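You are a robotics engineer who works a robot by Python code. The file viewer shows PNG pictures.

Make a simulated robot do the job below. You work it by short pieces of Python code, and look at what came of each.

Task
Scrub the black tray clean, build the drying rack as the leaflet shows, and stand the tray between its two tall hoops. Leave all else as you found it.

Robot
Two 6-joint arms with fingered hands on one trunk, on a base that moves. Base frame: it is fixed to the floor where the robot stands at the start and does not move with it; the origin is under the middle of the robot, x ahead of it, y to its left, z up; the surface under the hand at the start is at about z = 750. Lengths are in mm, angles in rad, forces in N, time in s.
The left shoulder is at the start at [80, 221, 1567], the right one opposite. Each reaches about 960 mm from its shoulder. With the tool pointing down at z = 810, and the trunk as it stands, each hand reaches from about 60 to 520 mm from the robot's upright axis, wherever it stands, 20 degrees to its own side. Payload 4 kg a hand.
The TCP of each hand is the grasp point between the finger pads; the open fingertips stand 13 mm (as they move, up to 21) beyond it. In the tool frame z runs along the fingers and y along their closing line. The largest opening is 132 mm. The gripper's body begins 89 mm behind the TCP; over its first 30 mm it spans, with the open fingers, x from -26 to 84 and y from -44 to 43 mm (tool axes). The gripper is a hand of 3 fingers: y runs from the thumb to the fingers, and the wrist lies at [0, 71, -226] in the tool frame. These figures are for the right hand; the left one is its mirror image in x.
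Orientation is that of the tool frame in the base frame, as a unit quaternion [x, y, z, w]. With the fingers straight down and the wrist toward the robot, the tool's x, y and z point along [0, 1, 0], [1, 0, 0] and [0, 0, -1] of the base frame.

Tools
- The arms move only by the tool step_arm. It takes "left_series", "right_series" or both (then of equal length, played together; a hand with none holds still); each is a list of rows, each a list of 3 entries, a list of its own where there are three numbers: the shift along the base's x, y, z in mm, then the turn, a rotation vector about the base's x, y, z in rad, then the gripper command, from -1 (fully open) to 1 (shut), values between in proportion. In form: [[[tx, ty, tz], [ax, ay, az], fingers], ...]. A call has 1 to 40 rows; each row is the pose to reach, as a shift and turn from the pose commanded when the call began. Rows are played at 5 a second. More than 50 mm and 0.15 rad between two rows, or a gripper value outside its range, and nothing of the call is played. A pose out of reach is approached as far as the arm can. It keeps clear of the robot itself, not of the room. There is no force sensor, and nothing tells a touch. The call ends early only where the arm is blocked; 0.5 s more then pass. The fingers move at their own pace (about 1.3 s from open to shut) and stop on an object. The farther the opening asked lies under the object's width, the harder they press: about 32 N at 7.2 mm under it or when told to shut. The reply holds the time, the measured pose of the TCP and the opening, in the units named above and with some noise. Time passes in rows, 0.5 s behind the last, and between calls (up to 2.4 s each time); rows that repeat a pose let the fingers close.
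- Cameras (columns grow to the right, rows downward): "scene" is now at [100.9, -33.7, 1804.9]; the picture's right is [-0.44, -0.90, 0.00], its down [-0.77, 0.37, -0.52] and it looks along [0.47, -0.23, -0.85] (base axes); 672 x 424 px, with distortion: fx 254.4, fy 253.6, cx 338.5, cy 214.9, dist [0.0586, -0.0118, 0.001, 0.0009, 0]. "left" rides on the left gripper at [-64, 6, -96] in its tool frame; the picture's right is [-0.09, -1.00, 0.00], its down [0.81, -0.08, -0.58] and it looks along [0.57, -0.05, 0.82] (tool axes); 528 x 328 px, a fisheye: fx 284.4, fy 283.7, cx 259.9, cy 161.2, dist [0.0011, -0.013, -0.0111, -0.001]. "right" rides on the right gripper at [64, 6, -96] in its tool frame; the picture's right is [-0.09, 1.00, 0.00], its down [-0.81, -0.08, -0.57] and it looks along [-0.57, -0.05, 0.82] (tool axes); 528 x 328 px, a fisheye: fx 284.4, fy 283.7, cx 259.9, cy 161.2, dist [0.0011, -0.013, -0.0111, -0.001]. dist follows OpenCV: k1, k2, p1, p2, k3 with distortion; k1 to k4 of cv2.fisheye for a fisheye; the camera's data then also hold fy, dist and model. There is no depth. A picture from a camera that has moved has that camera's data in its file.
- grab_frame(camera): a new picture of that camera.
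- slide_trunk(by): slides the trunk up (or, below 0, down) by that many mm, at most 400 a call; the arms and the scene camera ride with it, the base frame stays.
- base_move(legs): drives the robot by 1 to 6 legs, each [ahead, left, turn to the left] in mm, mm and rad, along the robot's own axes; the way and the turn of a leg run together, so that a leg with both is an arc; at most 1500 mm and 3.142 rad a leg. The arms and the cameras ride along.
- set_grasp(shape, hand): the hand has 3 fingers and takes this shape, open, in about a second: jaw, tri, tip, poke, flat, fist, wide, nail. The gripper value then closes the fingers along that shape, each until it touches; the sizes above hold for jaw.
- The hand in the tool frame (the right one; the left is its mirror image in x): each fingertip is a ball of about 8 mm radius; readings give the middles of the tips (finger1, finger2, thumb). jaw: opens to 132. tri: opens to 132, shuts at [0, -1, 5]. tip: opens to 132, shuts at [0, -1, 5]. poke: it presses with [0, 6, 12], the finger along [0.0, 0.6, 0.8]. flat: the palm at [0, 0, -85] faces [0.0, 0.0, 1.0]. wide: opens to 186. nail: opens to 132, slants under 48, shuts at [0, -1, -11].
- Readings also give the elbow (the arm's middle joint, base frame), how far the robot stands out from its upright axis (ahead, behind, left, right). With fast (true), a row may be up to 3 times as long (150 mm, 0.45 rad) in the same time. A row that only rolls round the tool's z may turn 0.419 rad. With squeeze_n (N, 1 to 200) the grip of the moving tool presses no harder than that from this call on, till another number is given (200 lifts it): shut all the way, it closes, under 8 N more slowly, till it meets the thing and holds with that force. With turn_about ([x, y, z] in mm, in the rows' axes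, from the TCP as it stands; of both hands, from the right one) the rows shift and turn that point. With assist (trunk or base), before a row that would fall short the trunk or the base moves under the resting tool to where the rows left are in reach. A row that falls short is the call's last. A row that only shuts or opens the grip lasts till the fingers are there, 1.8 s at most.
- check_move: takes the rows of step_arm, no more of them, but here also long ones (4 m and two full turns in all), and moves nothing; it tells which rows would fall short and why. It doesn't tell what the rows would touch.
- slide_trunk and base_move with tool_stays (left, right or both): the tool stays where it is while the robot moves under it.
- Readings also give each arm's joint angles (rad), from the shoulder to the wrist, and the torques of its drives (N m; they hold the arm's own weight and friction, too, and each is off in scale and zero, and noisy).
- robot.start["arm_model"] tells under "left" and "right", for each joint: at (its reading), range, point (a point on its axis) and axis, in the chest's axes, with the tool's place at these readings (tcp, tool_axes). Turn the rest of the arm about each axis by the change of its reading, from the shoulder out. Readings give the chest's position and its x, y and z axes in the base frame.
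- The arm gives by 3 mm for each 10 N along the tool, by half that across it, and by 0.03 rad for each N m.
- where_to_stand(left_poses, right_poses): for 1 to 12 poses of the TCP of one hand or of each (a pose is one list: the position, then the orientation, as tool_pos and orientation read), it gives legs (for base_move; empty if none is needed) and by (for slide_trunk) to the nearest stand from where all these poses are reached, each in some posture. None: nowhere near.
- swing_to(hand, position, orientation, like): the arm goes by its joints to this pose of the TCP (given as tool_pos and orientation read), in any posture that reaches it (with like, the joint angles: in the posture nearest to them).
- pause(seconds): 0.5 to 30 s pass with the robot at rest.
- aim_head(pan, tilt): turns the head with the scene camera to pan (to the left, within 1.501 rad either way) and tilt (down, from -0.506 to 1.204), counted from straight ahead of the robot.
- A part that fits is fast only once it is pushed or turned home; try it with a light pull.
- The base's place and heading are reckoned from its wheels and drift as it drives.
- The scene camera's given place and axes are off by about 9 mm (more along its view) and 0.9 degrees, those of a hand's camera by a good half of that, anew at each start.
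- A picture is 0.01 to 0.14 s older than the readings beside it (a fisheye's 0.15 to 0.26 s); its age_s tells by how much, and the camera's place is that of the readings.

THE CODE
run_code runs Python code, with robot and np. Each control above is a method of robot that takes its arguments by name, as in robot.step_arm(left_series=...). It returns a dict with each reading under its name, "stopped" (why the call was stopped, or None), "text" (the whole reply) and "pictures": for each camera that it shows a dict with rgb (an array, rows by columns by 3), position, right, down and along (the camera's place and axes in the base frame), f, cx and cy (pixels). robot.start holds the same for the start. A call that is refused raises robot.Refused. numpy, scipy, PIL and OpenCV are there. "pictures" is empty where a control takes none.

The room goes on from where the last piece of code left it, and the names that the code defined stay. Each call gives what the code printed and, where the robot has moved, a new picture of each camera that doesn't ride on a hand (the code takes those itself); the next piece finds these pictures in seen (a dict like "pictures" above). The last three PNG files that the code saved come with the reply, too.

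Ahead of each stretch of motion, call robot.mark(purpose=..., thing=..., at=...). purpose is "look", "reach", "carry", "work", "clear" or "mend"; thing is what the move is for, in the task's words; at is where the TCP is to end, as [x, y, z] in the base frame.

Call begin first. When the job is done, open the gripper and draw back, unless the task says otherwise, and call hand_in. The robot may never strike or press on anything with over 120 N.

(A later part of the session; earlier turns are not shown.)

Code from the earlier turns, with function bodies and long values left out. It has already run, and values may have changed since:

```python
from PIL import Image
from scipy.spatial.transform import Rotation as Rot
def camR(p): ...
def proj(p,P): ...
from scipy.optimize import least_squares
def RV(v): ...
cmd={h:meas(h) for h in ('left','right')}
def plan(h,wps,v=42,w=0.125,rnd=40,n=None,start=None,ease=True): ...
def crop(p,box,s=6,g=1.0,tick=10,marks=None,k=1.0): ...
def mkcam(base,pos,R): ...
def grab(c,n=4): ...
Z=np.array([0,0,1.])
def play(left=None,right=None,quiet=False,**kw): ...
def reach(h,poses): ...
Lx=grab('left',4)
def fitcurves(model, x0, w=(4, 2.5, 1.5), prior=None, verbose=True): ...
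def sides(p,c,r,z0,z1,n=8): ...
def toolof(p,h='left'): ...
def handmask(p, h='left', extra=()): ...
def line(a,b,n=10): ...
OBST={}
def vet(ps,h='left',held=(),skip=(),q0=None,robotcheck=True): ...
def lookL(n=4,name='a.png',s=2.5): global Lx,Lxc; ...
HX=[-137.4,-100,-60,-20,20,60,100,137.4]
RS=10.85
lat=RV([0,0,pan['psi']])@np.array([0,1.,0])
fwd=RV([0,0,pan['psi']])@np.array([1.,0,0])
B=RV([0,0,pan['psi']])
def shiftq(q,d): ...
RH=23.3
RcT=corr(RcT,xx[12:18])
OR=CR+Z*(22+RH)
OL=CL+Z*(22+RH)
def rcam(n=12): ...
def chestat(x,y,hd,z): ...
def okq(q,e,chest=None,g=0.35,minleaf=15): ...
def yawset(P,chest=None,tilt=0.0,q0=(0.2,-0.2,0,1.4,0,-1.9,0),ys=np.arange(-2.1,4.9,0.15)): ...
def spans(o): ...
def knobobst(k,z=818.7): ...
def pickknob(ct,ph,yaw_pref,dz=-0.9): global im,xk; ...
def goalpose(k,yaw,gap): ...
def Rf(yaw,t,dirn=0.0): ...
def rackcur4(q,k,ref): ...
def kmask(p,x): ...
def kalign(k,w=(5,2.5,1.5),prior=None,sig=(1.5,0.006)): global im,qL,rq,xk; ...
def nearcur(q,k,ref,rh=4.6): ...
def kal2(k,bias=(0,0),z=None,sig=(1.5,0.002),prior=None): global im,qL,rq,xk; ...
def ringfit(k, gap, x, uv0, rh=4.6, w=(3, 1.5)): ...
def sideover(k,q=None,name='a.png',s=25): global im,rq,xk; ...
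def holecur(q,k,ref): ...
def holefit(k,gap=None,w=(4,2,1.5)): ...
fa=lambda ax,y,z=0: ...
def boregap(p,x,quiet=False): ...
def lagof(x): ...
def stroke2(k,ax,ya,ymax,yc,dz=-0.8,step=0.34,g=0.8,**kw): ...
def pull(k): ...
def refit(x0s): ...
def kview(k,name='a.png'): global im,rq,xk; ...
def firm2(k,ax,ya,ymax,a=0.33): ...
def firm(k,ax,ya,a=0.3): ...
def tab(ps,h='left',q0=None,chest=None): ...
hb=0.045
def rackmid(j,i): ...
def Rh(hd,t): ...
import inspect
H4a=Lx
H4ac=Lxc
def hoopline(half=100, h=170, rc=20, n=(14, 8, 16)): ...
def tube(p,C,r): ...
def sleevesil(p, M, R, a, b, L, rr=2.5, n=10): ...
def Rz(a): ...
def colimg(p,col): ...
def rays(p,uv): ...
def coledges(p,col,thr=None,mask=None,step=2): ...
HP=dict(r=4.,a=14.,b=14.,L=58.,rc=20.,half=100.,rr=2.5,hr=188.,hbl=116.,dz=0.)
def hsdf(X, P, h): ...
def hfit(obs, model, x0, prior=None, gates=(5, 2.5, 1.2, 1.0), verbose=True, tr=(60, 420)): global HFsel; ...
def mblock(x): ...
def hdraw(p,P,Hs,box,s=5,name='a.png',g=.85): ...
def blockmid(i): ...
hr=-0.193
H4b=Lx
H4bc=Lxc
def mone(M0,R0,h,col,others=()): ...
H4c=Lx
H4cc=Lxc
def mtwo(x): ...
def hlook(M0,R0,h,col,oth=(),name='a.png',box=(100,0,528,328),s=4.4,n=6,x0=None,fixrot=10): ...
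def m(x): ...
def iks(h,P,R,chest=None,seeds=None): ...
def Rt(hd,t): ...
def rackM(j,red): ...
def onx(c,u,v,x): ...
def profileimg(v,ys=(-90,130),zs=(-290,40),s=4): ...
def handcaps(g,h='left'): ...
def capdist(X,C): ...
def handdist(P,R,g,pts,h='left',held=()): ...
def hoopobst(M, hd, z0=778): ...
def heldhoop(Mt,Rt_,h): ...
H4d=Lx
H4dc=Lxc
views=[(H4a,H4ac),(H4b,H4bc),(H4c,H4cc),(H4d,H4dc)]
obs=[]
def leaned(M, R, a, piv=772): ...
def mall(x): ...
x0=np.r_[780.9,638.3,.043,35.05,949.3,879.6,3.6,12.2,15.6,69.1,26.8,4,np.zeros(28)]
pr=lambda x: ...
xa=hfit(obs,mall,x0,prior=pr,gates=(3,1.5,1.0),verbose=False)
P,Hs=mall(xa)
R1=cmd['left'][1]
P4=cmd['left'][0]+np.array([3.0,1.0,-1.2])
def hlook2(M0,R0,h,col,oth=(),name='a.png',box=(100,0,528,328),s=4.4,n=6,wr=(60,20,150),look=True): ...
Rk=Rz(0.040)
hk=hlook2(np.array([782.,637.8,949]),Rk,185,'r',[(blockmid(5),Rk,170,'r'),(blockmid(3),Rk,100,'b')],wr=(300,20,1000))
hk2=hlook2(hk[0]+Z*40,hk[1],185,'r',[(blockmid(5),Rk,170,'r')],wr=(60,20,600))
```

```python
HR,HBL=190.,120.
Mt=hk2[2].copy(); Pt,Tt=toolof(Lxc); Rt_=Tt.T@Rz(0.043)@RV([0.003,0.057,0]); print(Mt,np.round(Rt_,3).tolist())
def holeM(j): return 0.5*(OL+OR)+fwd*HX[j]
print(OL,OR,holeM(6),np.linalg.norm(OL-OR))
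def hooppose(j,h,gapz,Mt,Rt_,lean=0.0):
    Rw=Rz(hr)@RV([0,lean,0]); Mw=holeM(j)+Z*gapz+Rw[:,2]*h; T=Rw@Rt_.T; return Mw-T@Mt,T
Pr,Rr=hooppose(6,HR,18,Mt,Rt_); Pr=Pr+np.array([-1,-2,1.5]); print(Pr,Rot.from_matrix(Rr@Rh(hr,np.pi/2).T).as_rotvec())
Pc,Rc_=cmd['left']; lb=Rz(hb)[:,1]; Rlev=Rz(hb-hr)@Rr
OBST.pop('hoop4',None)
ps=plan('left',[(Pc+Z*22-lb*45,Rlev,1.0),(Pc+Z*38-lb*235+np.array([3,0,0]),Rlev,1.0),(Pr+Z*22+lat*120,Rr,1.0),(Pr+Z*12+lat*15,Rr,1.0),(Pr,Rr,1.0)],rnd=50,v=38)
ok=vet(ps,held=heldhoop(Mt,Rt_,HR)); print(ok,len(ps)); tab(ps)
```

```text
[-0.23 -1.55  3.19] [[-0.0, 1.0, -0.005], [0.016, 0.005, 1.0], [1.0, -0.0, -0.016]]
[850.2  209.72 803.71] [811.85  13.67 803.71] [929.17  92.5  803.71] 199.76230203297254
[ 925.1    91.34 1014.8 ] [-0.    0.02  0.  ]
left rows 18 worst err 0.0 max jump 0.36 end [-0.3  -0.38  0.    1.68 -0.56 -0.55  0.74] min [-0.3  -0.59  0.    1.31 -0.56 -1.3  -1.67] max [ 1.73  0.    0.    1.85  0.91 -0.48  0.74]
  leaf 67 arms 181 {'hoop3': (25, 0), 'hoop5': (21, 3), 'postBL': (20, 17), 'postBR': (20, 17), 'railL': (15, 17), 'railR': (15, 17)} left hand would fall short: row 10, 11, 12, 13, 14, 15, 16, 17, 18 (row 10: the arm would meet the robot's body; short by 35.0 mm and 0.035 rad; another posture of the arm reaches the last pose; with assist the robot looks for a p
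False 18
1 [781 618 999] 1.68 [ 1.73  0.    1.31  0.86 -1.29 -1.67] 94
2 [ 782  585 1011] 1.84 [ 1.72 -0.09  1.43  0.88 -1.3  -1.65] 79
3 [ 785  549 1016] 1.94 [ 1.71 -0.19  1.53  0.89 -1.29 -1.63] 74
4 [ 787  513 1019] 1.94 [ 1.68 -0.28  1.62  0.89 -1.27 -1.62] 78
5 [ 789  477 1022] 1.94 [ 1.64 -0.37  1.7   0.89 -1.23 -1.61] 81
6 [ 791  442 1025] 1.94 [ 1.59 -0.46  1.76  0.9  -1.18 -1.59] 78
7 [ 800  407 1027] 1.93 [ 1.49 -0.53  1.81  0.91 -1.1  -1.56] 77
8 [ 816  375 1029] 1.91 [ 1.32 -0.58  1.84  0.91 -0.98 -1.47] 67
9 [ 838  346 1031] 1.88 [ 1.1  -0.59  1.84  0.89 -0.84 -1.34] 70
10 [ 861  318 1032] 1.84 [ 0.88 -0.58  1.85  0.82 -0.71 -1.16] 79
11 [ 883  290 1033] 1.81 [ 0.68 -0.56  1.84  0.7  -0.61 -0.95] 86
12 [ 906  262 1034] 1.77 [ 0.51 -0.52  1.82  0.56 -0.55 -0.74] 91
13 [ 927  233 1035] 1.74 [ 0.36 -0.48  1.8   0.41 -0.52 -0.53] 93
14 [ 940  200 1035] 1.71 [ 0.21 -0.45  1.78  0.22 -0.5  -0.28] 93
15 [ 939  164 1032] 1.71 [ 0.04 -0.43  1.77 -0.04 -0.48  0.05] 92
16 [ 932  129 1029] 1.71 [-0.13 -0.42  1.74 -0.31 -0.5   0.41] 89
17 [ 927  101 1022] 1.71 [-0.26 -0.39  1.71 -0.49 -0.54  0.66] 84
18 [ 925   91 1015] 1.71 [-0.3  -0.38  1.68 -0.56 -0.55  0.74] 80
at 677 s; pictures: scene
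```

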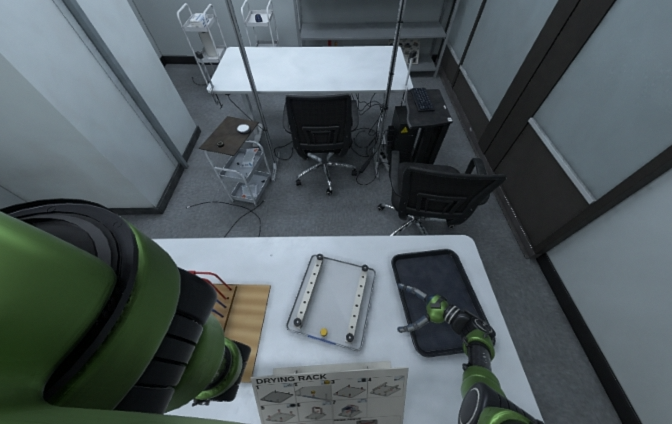

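```python
def cm(ps,h='left'): return reach(h,ps[:40]).split('\n')[0][:150]
for wp in ([(791,425),(880,400),(965,330),(985,200)],[(791,425),(900,405),(990,330),(1000,200)],[(791,425),(870,395),(945,320),(965,200)]):
    z=1028; Rm=Rz(-0.1)@Rlev
    ps=plan('left',[(Pc+Z*22-lb*45,Rlev,1.0),(np.r_[wp[0],z],Rlev,1.0),(np.r_[wp[1],z+3],Rlev,1.0),(np.r_[wp[2],z+6],Rm,1.0),(np.r_[wp[3],z+8],Rr,1.0),(Pr+Z*14+lat*12+fwd*6,Rr,1.0),(Pr,Rr,1.0)],rnd=35,v=38)
    print(wp); ok=vet(ps,held=heldhoop(Mt,Rt_,HR)); print(ok,len(ps))
tab(ps)
```

```text
[(791, 425), (880, 400), (965, 330), (985, 200)]
left rows 19 worst err 0.0 max jump 0.33 end [-0.3  -0.38  0.    1.68 -0.56 -0.55  0.74] min [-0.3  -0.5   0.    1.31 -0.56 -1.3  -1.67] max [ 1.73  0.    0.    1.79  0.9  -0.5   0.74]
  leaf 74 arms 195 {'hoop3': (25, 0), 'hoop5': (17, 5), 'postBL': (20, 18), 'postBR': (20, 18), 'railL': (15, 18), 'railR': (15, 18)} every row is in reach
True 19
[(791, 425), (900, 405), (990, 330), (1000, 200)]
left rows 20 worst err 0.0 max jump 0.32 end [-0.3  -0.38  0.    1.68 -0.56 -0.55  0.74] min [-0.3  -0.49  0.    1.31 -0.56 -1.3  -1.67] max [ 1.73  0.    0.    1.79  0.9  -0.5   0.74]
  leaf 74 arms 204 {'hoop3': (25, 0), 'hoop5': (14, 6), 'postBL': (19, 12), 'postBR': (20, 19), 'railL': (15, 19), 'railR': (15, 19)} every row is in reach
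True 20
[(791, 425), (870, 395), (945, 320), (965, 200)]
left rows 18 worst err 0.0 max jump 0.36 end [-0.3  -0.38  0.    1.68 -0.56 -0.55  0.74] min [-0.3  -0.5   0.    1.31 -0.56 -1.3  -1.67] max [ 1.73  0.    0.    1.8   0.9  -0.49  0.74]
  leaf 74 arms 201 {'hoop3': (25, 0), 'hoop5': (17, 5), 'postBL': (20, 17), 'postBR': (20, 17), 'railL': (15, 17), 'railR': (15, 17)} left hand would fall short: row 9, 10, 11, 12, 13, 14, 15, 16, 17, 18 (row 9: the arm would meet the robot's body; short by 8.0 mm and 0.0 rad; another posture of the arm reaches the last pose; with assist the robot looks for a pl
False 18
1 [ 781  617 1000] 1.69 [ 1.73  0.    1.31  0.86 -1.29 -1.67] 93
2 [ 783  581 1012] 1.87 [ 1.72 -0.1   1.44  0.88 -1.3  -1.65] 78
3 [ 785  544 1017] 1.94 [ 1.7  -0.21  1.55  0.89 -1.29 -1.63] 74
4 [ 787  506 1020] 1.94 [ 1.67 -0.3   1.64  0.89 -1.27 -1.62] 80
5 [ 789  468 1024] 1.94 [ 1.64 -0.4   1.72  0.89 -1.23 -1.6 ] 82
6 [ 798  431 1027] 1.94 [ 1.54 -0.48  1.78  0.9  -1.14 -1.56] 78
7 [ 829  410 1029] 1.94 [ 1.33 -0.5   1.8   0.89 -0.98 -1.42] 80
8 [ 864  394 1031] 1.94 [ 1.12 -0.49  1.79  0.84 -0.84 -1.25] 84
9 [ 894  371 1032] 1.91 [ 0.94 -0.46  1.78  0.76 -0.74 -1.09] 90
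10 [ 921  344 1033] 1.88 [ 0.78 -0.44  1.77  0.68 -0.67 -0.93] 92
11 [ 943  313 1034] 1.84 [ 0.64 -0.41  1.76  0.58 -0.62 -0.78] 95
12 [ 952  276 1035] 1.79 [ 0.5  -0.41  1.76  0.48 -0.58 -0.64] 94
13 [ 959  238 1035] 1.75 [ 0.36 -0.4   1.75  0.37 -0.54 -0.48] 93
14 [ 961  200 1035] 1.72 [ 0.22 -0.39  1.75  0.22 -0.52 -0.28] 92
15 [ 953  163 1033] 1.71 [ 0.05 -0.4   1.75 -0.02 -0.49  0.03] 93
16 [ 941  127 1031] 1.71 [-0.12 -0.4   1.74 -0.3  -0.51  0.39] 91
17 [ 931   99 1024] 1.71 [-0.26 -0.38  1.71 -0.49 -0.55  0.65] 86
18 [ 925   91 1015] 1.71 [-0.3  -0.38  1.68 -0.56 -0.55  0.74] 80
at 677 s; pictures: scene
```

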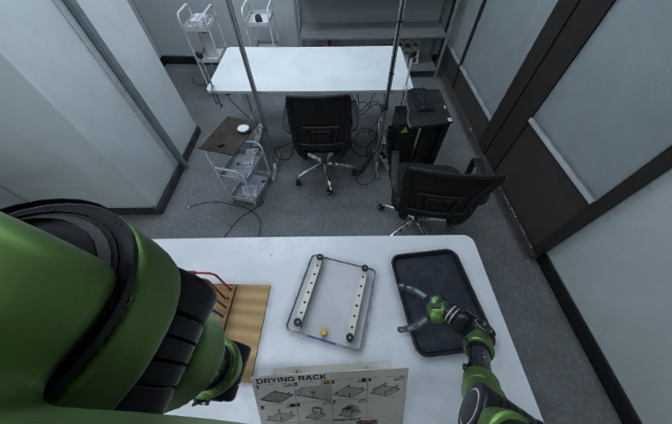

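```python
wp=[(791,418),(885,393),(968,328),(985,200)]
ps=plan('left',[(Pc+Z*22-lb*45,Rlev,1.0),(np.r_[wp[0],z],Rlev,1.0),(np.r_[wp[1],z+3],Rlev,1.0),(np.r_[wp[2],z+6],Rm,1.0),(np.r_[wp[3],z+8],Rr,1.0),(Pr+Z*14+lat*12+fwd*6,Rr,1.0),(Pr,Rr,1.0)],rnd=35,v=34)
ok=vet(ps,held=heldhoop(Mt,Rt_,HR)); print(ok,len(ps))
robot.mark(purpose='carry',thing='first red hoop',at=list(np.round(Pr-Z*32)))
if ok: play(left=ps)
lookL(8,None); rq=rcam()
def rackmarks(p):
    mk=[]
    for O in (OL,OR):
        for x in HX[1:7]: mk+=list(proj(p,O+fwd*x+np.outer(np.cos(np.linspace(0,6.28,14)),fwd*4.2)+np.outer(np.sin(np.linspace(0,6.28,14)),lat*5.25)))
    return mk
Pt,Tt=toolof(Lxc); Mw=Pt+Tt@Mt; Rw=Tt@Rt_
def hmarks(p,M,R,h):
    mk=[]
    for k,C in hoopline(100,h,HP['rc'],(30,8,10)).items():
        for T in tube(p,M+C@R.T,HP['r']): mk+=list(proj(p,T))
    return mk
Image.fromarray(crop(Lxc,(200,0,528,328),5,.85,20,rackmarks(Lxc)+hmarks(Lxc,Mw,Rw,HR))).save('a.png')
Image.fromarray(crop(rq,(0,0,528,328),3.6,.85,20,rackmarks(rq)+hmarks(rq,Mw,Rw,HR))).save('b.png')
```

```text
left rows 21 worst err 0.0 max jump 0.3 end [-0.3  -0.38  0.    1.68 -0.56 -0.55  0.74] min [-0.3  -0.51  0.    1.3  -0.56 -1.3  -1.67] max [ 1.73  0.01  0.    1.8   0.91 -0.5   0.74]
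  leaf 74 arms 190 {'hoop3': (25, 0), 'hoop5': (19, 6), 'postBL': (20, 20), 'postBR': (20, 20), 'railL': (15, 20), 'railR': (15, 20)} every row is in reach
True 21
left t 682.6 pos [ 925.4   94.1 1013. ] err [ 0.3   2.76 -1.8 ] rot [0.003, 0.0, 0.004] gap 12.7 q [-0.31 -0.39  0.    1.68 -0.57 -0.55  0.76] tq [-0.6   2.    0.59  5.85 -0.52  0.6   0.  ]
cam-cmd [-0.3   2.84 -2.6 ] [[-11.1, 13.3, 5.4], [11.9, 13.1, 5.1], [-0.2, -14.9, 4.2]] 12.7
at 683 s; pictures: scene, a.png, b.png
```

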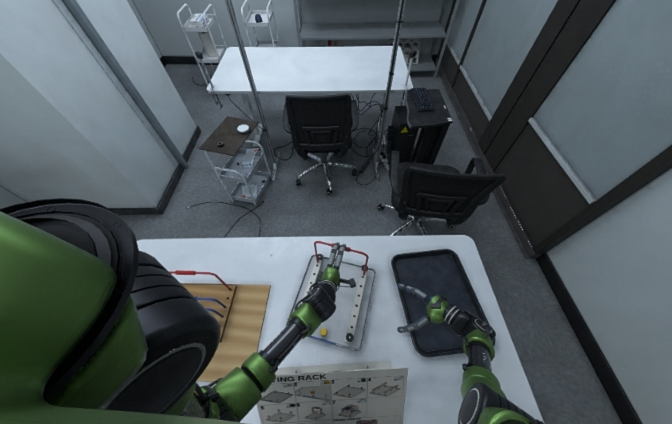

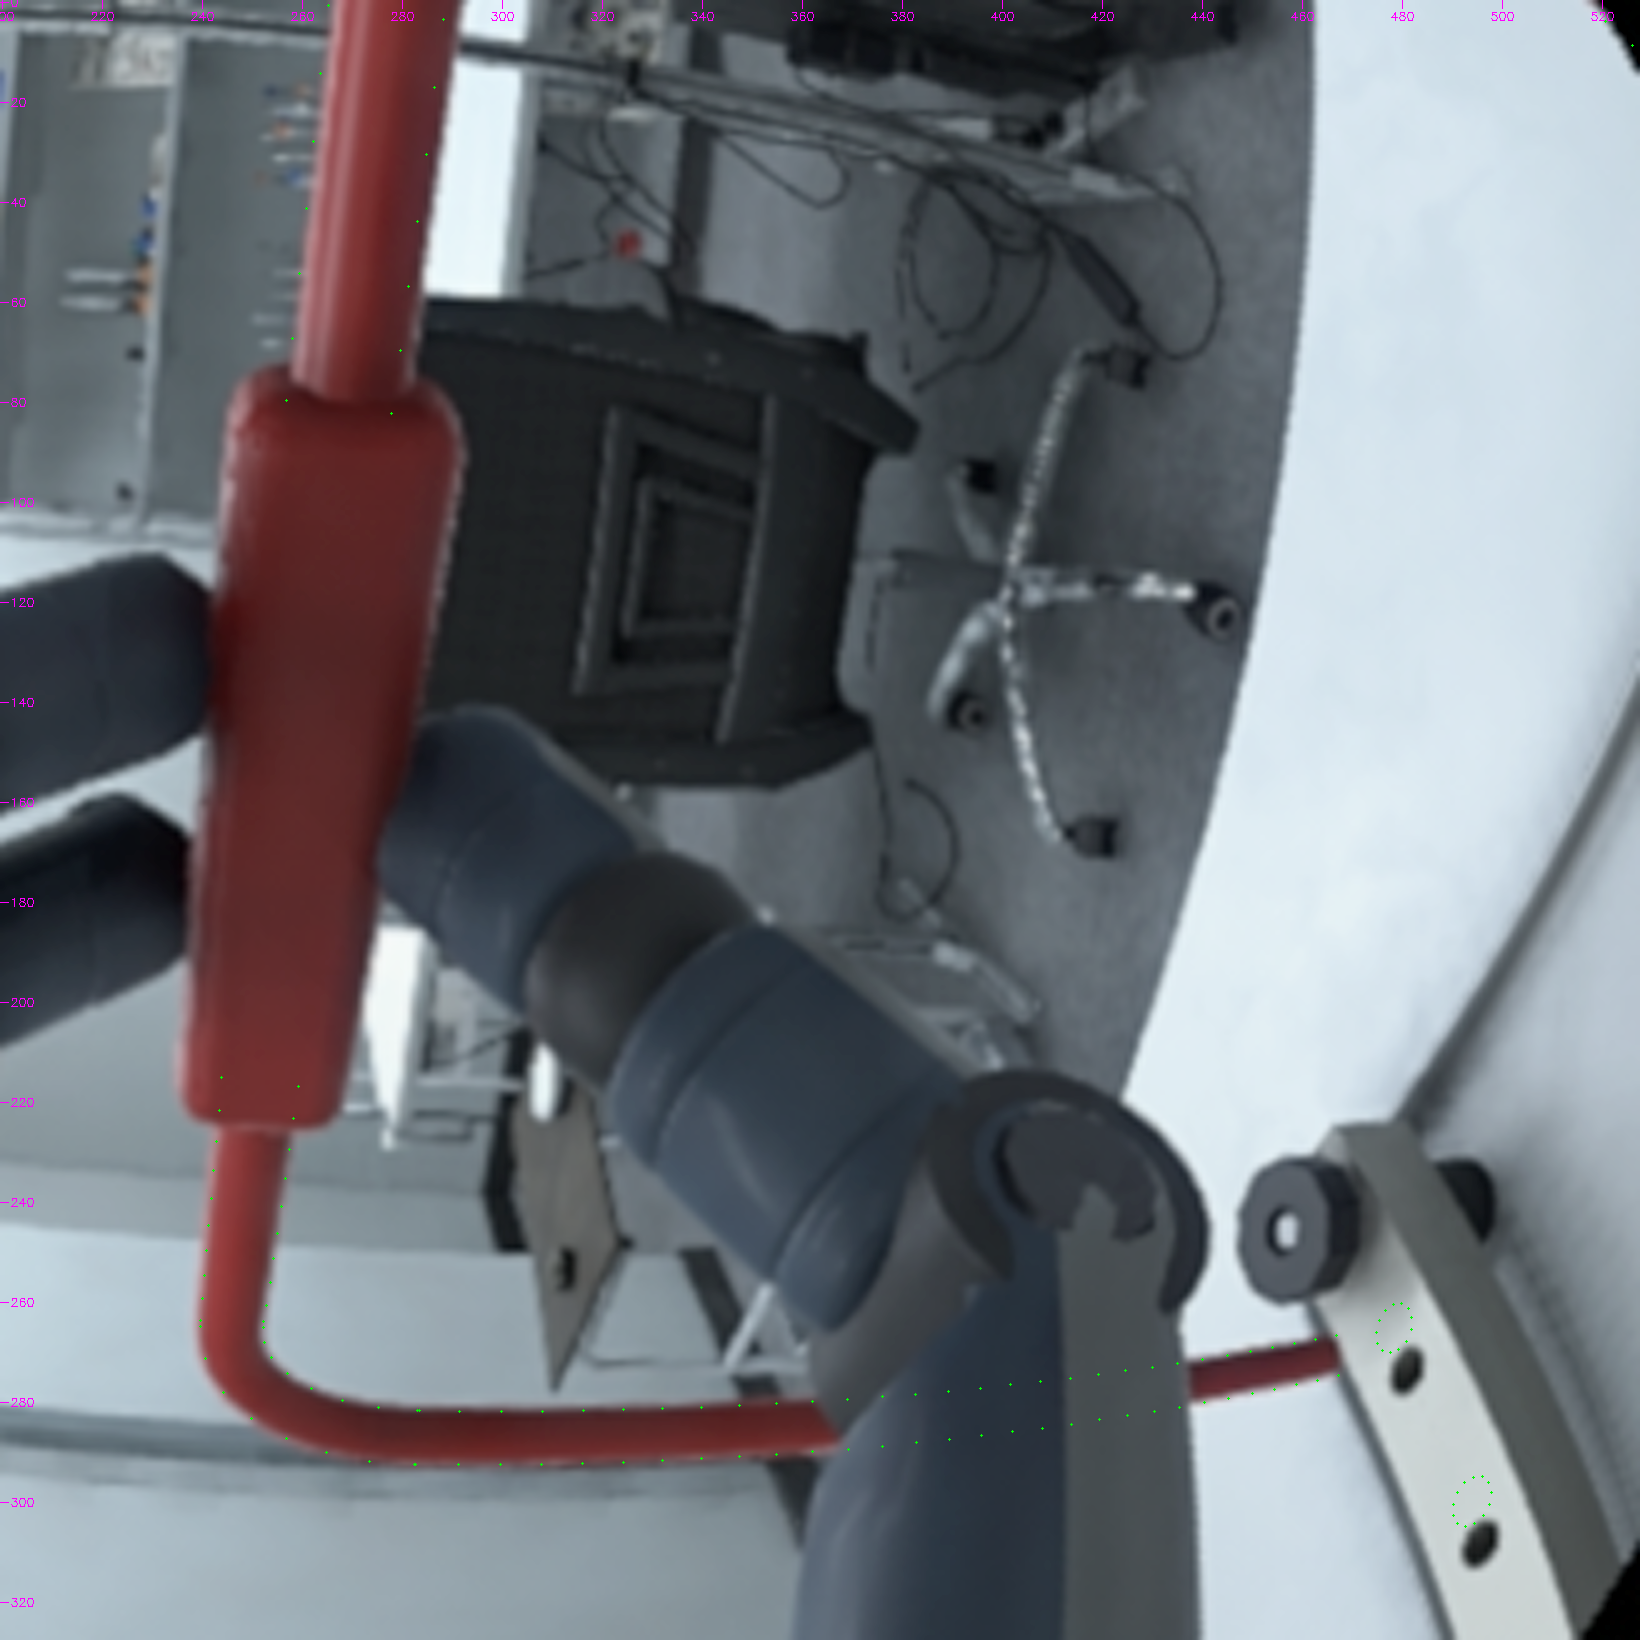

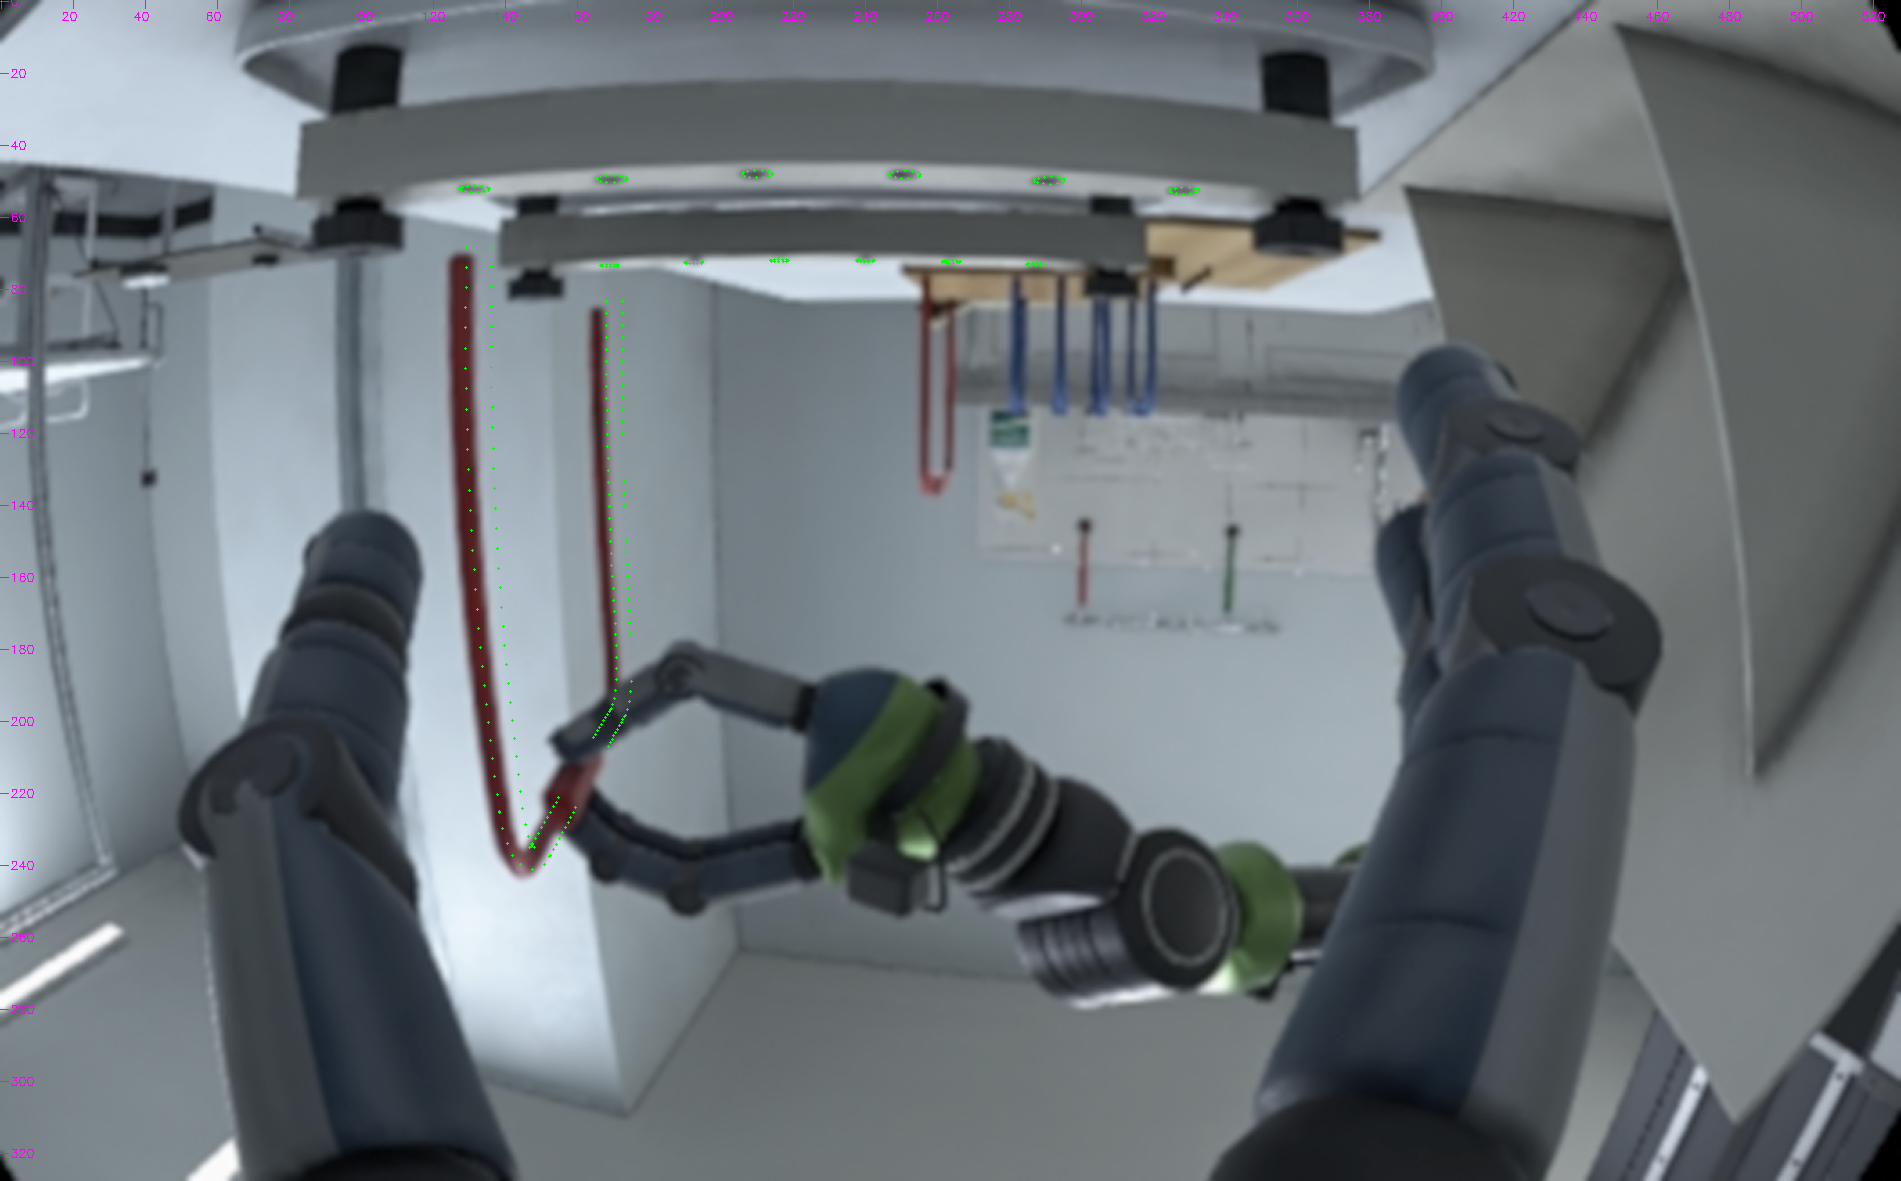

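```python
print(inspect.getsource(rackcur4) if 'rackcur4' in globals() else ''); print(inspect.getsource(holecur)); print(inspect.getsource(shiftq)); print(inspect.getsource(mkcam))
rq=rcam(16)
Image.fromarray(np.vstack([crop(rq,(70,10,390,100),6,.85,20)[::-1,::-1],crop(rq,(95,35,255,100),12,.85,20)[::-1,::-1]])).save('b.png')
Image.fromarray(crop(Lxc,(428,205,528,328),12,.85,10)).save('a.png')
```

```text
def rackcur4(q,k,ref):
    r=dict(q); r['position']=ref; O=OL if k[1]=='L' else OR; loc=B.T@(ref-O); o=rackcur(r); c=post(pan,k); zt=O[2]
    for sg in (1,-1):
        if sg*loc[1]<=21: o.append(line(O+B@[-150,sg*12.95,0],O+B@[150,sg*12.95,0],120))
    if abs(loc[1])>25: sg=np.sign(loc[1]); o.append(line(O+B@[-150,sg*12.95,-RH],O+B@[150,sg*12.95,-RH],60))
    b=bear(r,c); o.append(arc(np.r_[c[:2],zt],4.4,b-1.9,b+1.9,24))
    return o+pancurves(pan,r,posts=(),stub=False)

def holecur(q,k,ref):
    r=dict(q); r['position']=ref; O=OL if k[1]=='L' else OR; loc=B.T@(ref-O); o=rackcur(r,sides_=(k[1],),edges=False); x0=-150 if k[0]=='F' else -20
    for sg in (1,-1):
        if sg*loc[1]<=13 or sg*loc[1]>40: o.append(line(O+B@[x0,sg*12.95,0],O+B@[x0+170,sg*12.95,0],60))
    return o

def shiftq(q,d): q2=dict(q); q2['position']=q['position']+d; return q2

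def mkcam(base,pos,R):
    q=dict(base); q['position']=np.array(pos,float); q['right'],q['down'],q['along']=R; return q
at 683 s; pictures: b.png, a.png
```

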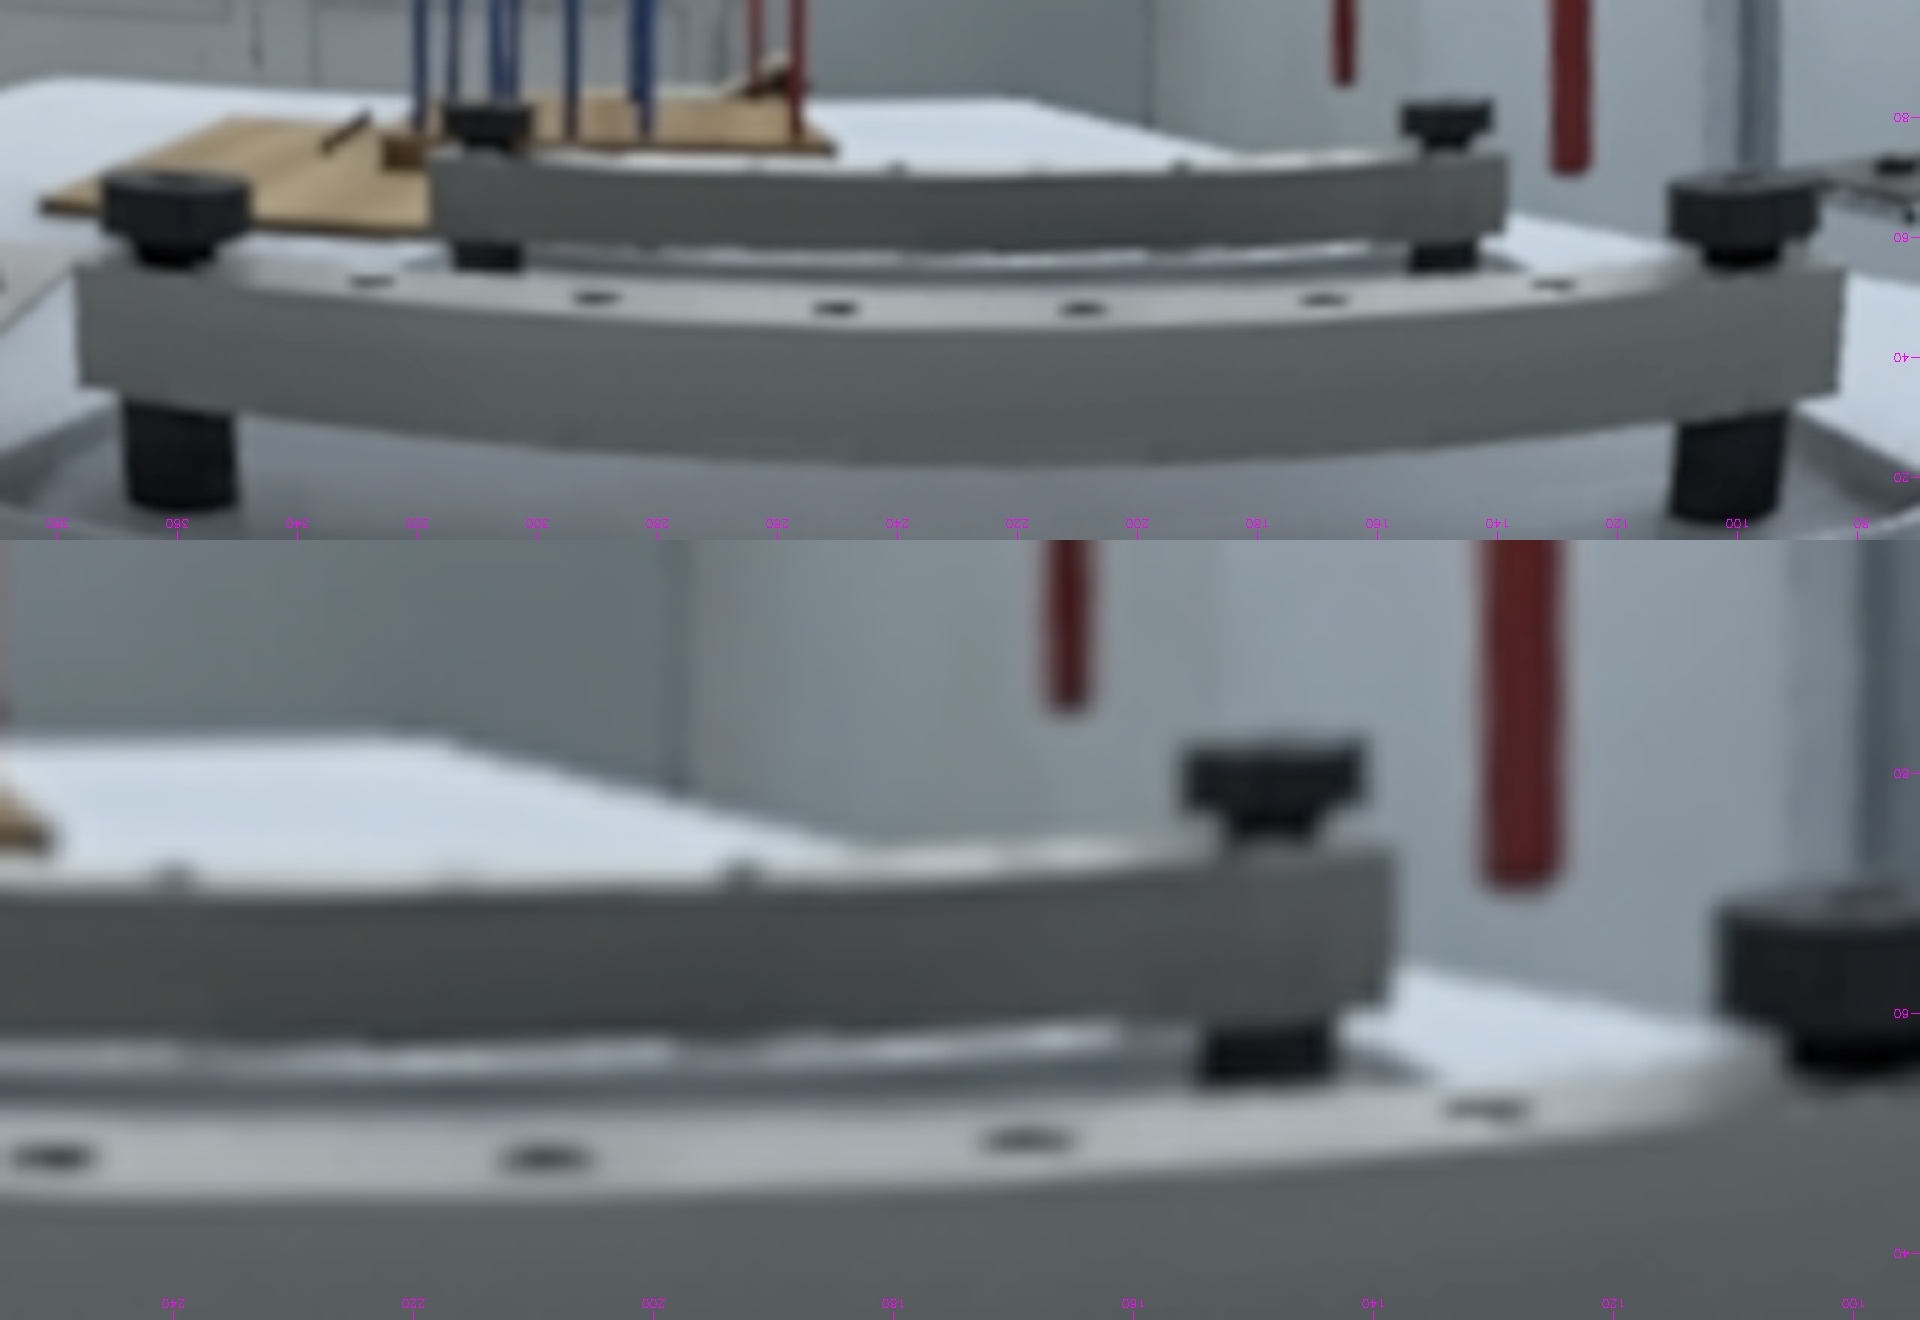

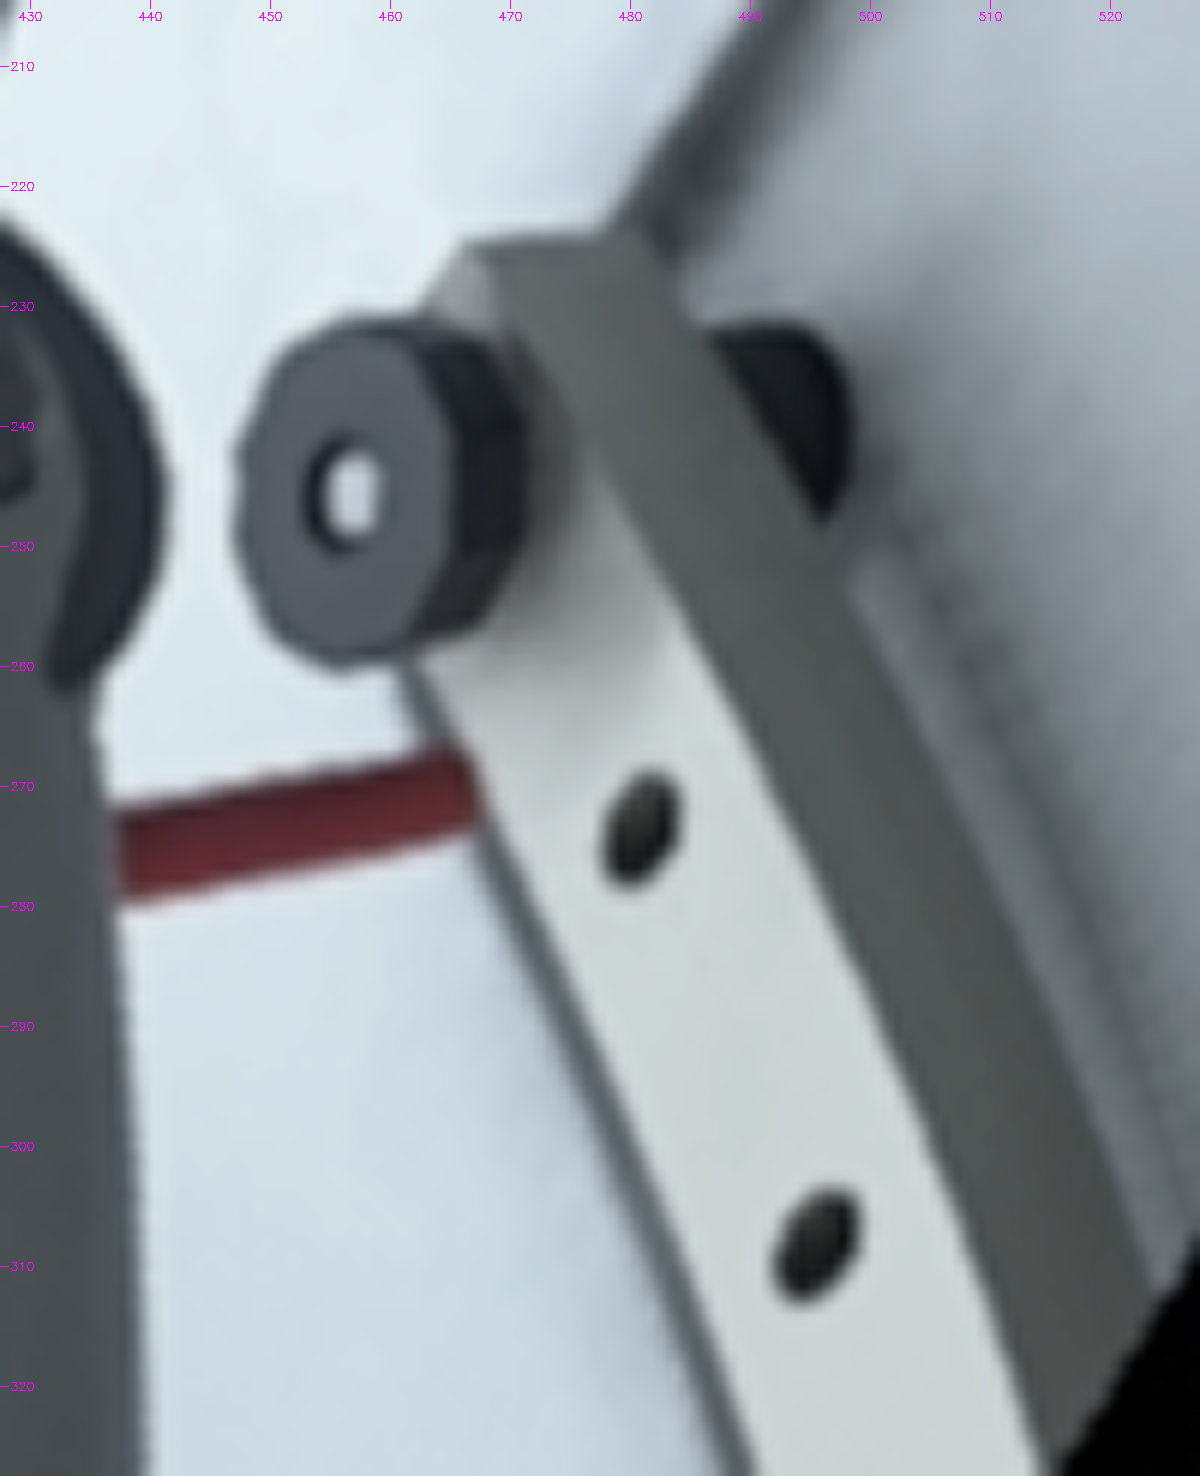

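```python
print(RH,RS)
def darkc(p,u,v,ru=6,rv=3.5,it=3):
    g=p['rgb'].astype(float).mean(2)
    for _ in range(it):
        U,V=np.meshgrid(np.arange(int(u-ru-1),int(u+ru+3)),np.arange(int(v-rv-1),int(v+rv+3))); ok=(U>=0)&(V>=0)&(U<g.shape[1])&(V<g.shape[0]); U=U[ok]; V=V[ok]
        rr=np.hypot((U-u)/ru,(V-v)/rv); k=rr<=1; bg=np.percentile(g[V[k],U[k]],75); w=np.clip(bg-g[V,U]-0.12*(bg-g[V[k],U[k]].min()),0,None)*k
        u,v=(w*U).sum()/w.sum(),(w*V).sum()/w.sum()
    return np.array([u,v]),bg-g[V[k],U[k]].min()
def movecam(p,x): return mkcam(p,p['position']+x[:3],camR(p)@RV(x[3:6]).T)
def RK(s,x,y=0,z=0): return (OL if s=='L' else OR)+fwd*x+lat*y+Z*z
def ell(c,a,b,n=24,t0=0,t1=2*np.pi): t=np.linspace(t0,t1,n); return c+np.outer(np.cos(t),fwd*a)+np.outer(np.sin(t),lat*b)
HLEN=150.
def rcurves(q,hl=None,rh=None,dl=0):
    hl=hl or HLEN; rh=rh or RH; Cs=[]
    for s in 'RL':
        d=dl if s=='L' else 0
        Cs+=[line(RK(s,-145+d,-12.95),RK(s,145+d,-12.95),60)]
        Cs+=[line(RK(s,-120+d,-12.95,-rh),RK(s,120+d,-12.95,-rh),40)]
        Cs+=[line(RK(s,e*hl+d,-12.95,-rh+3),RK(s,e*hl+d,-12.95,-3),12) for e in (1,-1) if not (s=='L' and e==0)]
    for e in (1,-1): c=RK('R',e*137.4); Cs+=sides(q,c,RS,762,780,8)
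    return Cs
rq0_=dict(rq); 
hR=[darkc(rq,*proj(rq,RK('R',x))[0],6.5,2.2) for x in HX[1:7]]; hL=[darkc(rq,*proj(rq,RK('L',x))[0],4,1.3) for x in HX[1:7]]
print([(np.round(h[0]-proj(rq,RK('R',x))[0],2).tolist(),int(h[1])) for h,x in zip(hR,HX[1:7])]); print([(np.round(h[0]-proj(rq,RK('L',x))[0],2).tolist(),int(h[1])) for h,x in zip(hL,HX[1:7])])
base=dict(RcT); base['rgb']=rq['rgb']; base['r']=rq['r']; print(rq['cx']-base['cx'],rq['cy']-base['cy'])
x0=np.r_[np.zeros(6),150,RH,0]
s0=least_squares(lambda x:(proj(movecam(base,np.r_[0,0,0,x]),np.array([RK(s,xx) for s in 'RL' for xx in HX]))-proj(rq,np.array([RK(s,xx) for s in 'RL' for xx in HX]))).ravel(),np.zeros(3)); x0[3:6]=s0.x
def prR(x):
    c=movecam(base,x); o=[(proj(c,RK('R',xx))[0]-h[0])*np.array([3,2]) for h,xx in zip(hR,HX[1:7])]+[(proj(c,RK('L',xx+x[8]))[0]-h[0])*np.array([1.5,.3]) for h,xx in zip(hL,HX[1:7]) if h[1]>30]
    return np.r_[np.concatenate(o),x[:3]/10,x[8]/1.0]
xr=fitcurves(lambda x:[(movecam(base,x),C) for C in rcurves(movecam(base,x),x[6],x[7],x[8])],x0,w=(2.5,1.5,1.2),prior=prR)
print(np.round(prR(xr),2).tolist())
RC=movecam(base,xr); print(RC['position'],B.T@(RC['position']-0.5*(OL+OR)))
Image.fromarray(crop(RC,(70,10,390,100),6,.85,20,np.vstack([proj(RC,C) for C in rcurves(RC,xr[6],xr[7],xr[8])]+[np.array(rackmarks(RC))]))[::-1,::-1]).save('b.png')
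```

```text
23.3 10.85
[([-0.53, -0.3], 55), ([-0.68, 0.08], 66), ([-0.86, -0.05], 87), ([-1.01, 0.03], 72), ([-0.72, 0.28], 59), ([-1.5, -0.29], 69)]
[([0.34, 1.99], 37), ([0.32, -1.96], 69), ([0.12, -1.69], 46), ([-0.07, -1.91], 60), ([0.09, -1.24], 54), ([-0.05, -1.88], 78)]
1.1806405917657798 -0.12204129476532444
fit [-3.011, 0.634, 0.25, 0.0, -0.002, -0.012, 151.259, 23.13, 0.437] rms 0.34
[0.08, 0.16, -0.13, -0.65, 0.0, -0.38, 0.39, -0.52, -0.16, -1.0, 2.78, 0.15, -0.16, -0.61, -0.22, 0.56, 0.02, 0.47, 0.31, 0.53, 0.1, 0.32, 0.39, 0.5, -0.3, 0.06, 0.03, 0.44]
[ 760.3  -259.8   861.96] [   1.91 -378.17   58.25]
at 683 s; pictures: b.png
```

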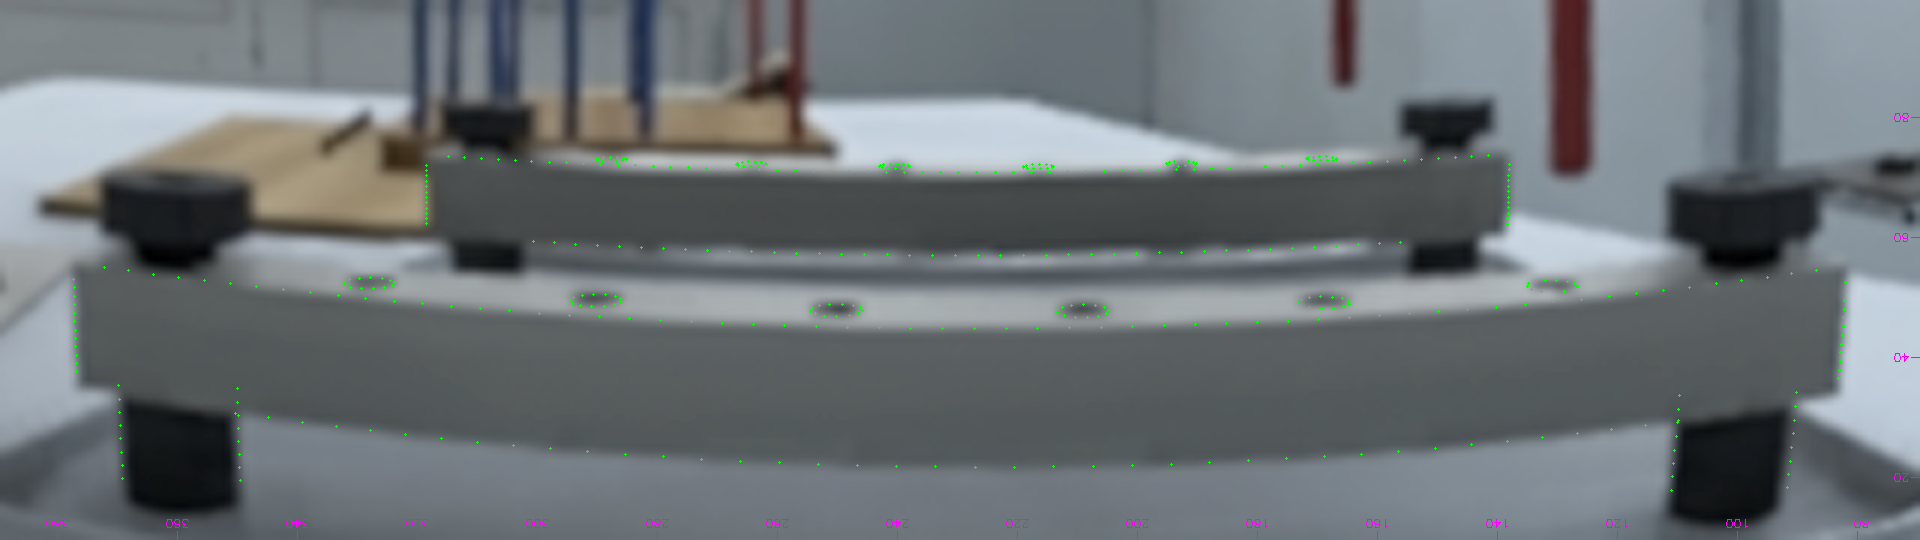

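```python
DL=0.3
def regR(n=12,verbose=True):
    global RC
    p=grab('right',n); base=dict(RC); base['rgb']=p['rgb']; base['r']=p['r']
    x=fitcurves(lambda x:[(movecam(base,x),C) for C in rcurves(base,151.26,23.13,0.437)],np.zeros(6),w=(2.0,1.2),prior=lambda x:np.r_[x[:3]/0.15,x[3:]/0.01],verbose=verbose)
    return movecam(base,x)
def regL(p,js,x0=None,verbose=True,side='L',span=(20,118)):
    # p: left picture; js: visible hole indices
    x=np.zeros(6) if x0 is None else np.array(x0,float); c=movecam(p,x); d=DL if side=='L' else 0; sg=-1 if side=='L' else 1
    hs=[darkc(p,*proj(c,RK(side,HX[j]+d))[0],7,8)[0] for j in js]
    pr=lambda x:np.r_[np.concatenate([(proj(movecam(p,x),RK(side,HX[j]+d))[0]-h)*6 for j,h in zip(js,hs)]),x[:3]/4,x[3:]/0.004]
    x=least_squares(pr,x).x
    Cs=[line(RK(side,span[0],sg*12.95),RK(side,span[1],sg*12.95),30),line(RK(side,span[0],sg*12.95,-23.13),RK(side,span[1],sg*12.95,-23.13),20),line(RK(side,span[0],-sg*12.95),RK(side,span[1]-35,-sg*12.95),20)]
    Cs=[C[(lambda uv:(uv[:,1]<325)&(uv[:,0]<522)&(np.hypot(uv[:,0]-260,uv[:,1]-161)<298))(proj(movecam(p,x),C))] for C in Cs]; Cs=[C for C in Cs if len(C)>3]
    x=fitcurves(lambda x:[(movecam(p,x),C) for C in Cs],x,w=(2,1.2),prior=pr,verbose=verbose)
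    if verbose: print('holes res',np.round(pr(x)[:2*len(js)]/6,2).tolist())
    return movecam(p,x),x,Cs
s0=least_squares(lambda x:np.r_[proj(movecam(Lxc,np.r_[x,0,0,0]),np.array([RK('L',100),RK('L',60)])).ravel()-np.array([481,273.5,495.5,308]),x/5],np.zeros(3))
print(s0.x)
LC,xl,Cs=regL(Lxc,[6,5],np.r_[s0.x,0,0,0],span=(45,122))
Image.fromarray(crop(LC,(428,205,528,328),12,.85,10,np.vstack([proj(LC,C) for C in Cs]+[np.array(rackmarks(LC)),proj(LC,ell(RK('L',137.4,0,15),13,13))]))).save('a.png')
def legfit(RC,LC,j,h,col,M0,R0,fith=False,verbose=True,useL=True,oth=()):
    obs=[]; e=coledges(RC,col,thr=0.06 if col=='r' else None,step=1); obs.append((RC,e,col))
    if useL: obs.append((LC,coledges(LC,col,mask=handmask(Lx),step=2),col))
    def m(x): return dict(HP,r=x[7]),[(M0+x[:3],R0@RV(x[3:6]),x[6],col)]+list(oth)
    x=hfit(obs,m,np.r_[np.zeros(6),h,HP['r']],prior=lambda x:np.r_[x[:3]*.05,x[3:6]*3,(x[6]-h)*(0.1 if fith else 5),(x[7]-HP['r'])*3],gates=(6,4,2,1.2,1.0),tr=(60,560),verbose=verbose)
    M=M0+x[:3]; R=R0@RV(x[3:6]); out={}
    for s,sg in (('L',1),('R',-1)):
        tip=M+R@np.array([0,100*sg,-x[6]]); out[s]=B.T@(tip-RK(s,HX[j]+(DL if s=='L' else 0)))
    ang=Rot.from_matrix(Rz(hr).T@R).as_rotvec()
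    if verbose: print('tips (fwd,lat,up) L',out['L'],'R',out['R'],'roll,lean,yaw',np.round(ang,4).tolist())
    return M,R,out,ang,x[6]
Pt,Tt=toolof(LC); F1=legfit(RC,LC,6,HR,'r',Pt+Tt@Mt,Tt@Rt_,fith=True)
print('in tool',(F1[0]-Pt)@Tt,np.round(Rot.from_matrix((Tt@Rt_).T@F1[1]).as_rotvec(),4))
Image.fromarray(crop(RC,(100,40,200,250),8,.85,20,hmarks(RC,F1[0],F1[1],F1[4])+rackmarks(RC))[::-1,::-1]).save('b.png')
```

```text
[ 7.2  -4.03  1.26]
fit [7.502, -4.551, 1.905, -0.0, -0.001, -0.001] rms 0.28
holes res [-0.0, -0.07, 0.07, 0.03]
hfit [-6.224, -3.32, 0.012, 0.007, -0.012, -0.028, 187.727, 3.273] n [610, 264] of [966, 385] rms 0.61
tips (fwd,lat,up) L [ 5.26 -5.09 22.11] R [ 0.63 -5.26 20.19] roll,lean,yaw [0.0095, -0.0091, -0.0249]
in tool [-4.67 -1.65 -2.29] [ 0.01 -0.01 -0.03]
at 683 s; pictures: a.png, b.png
```

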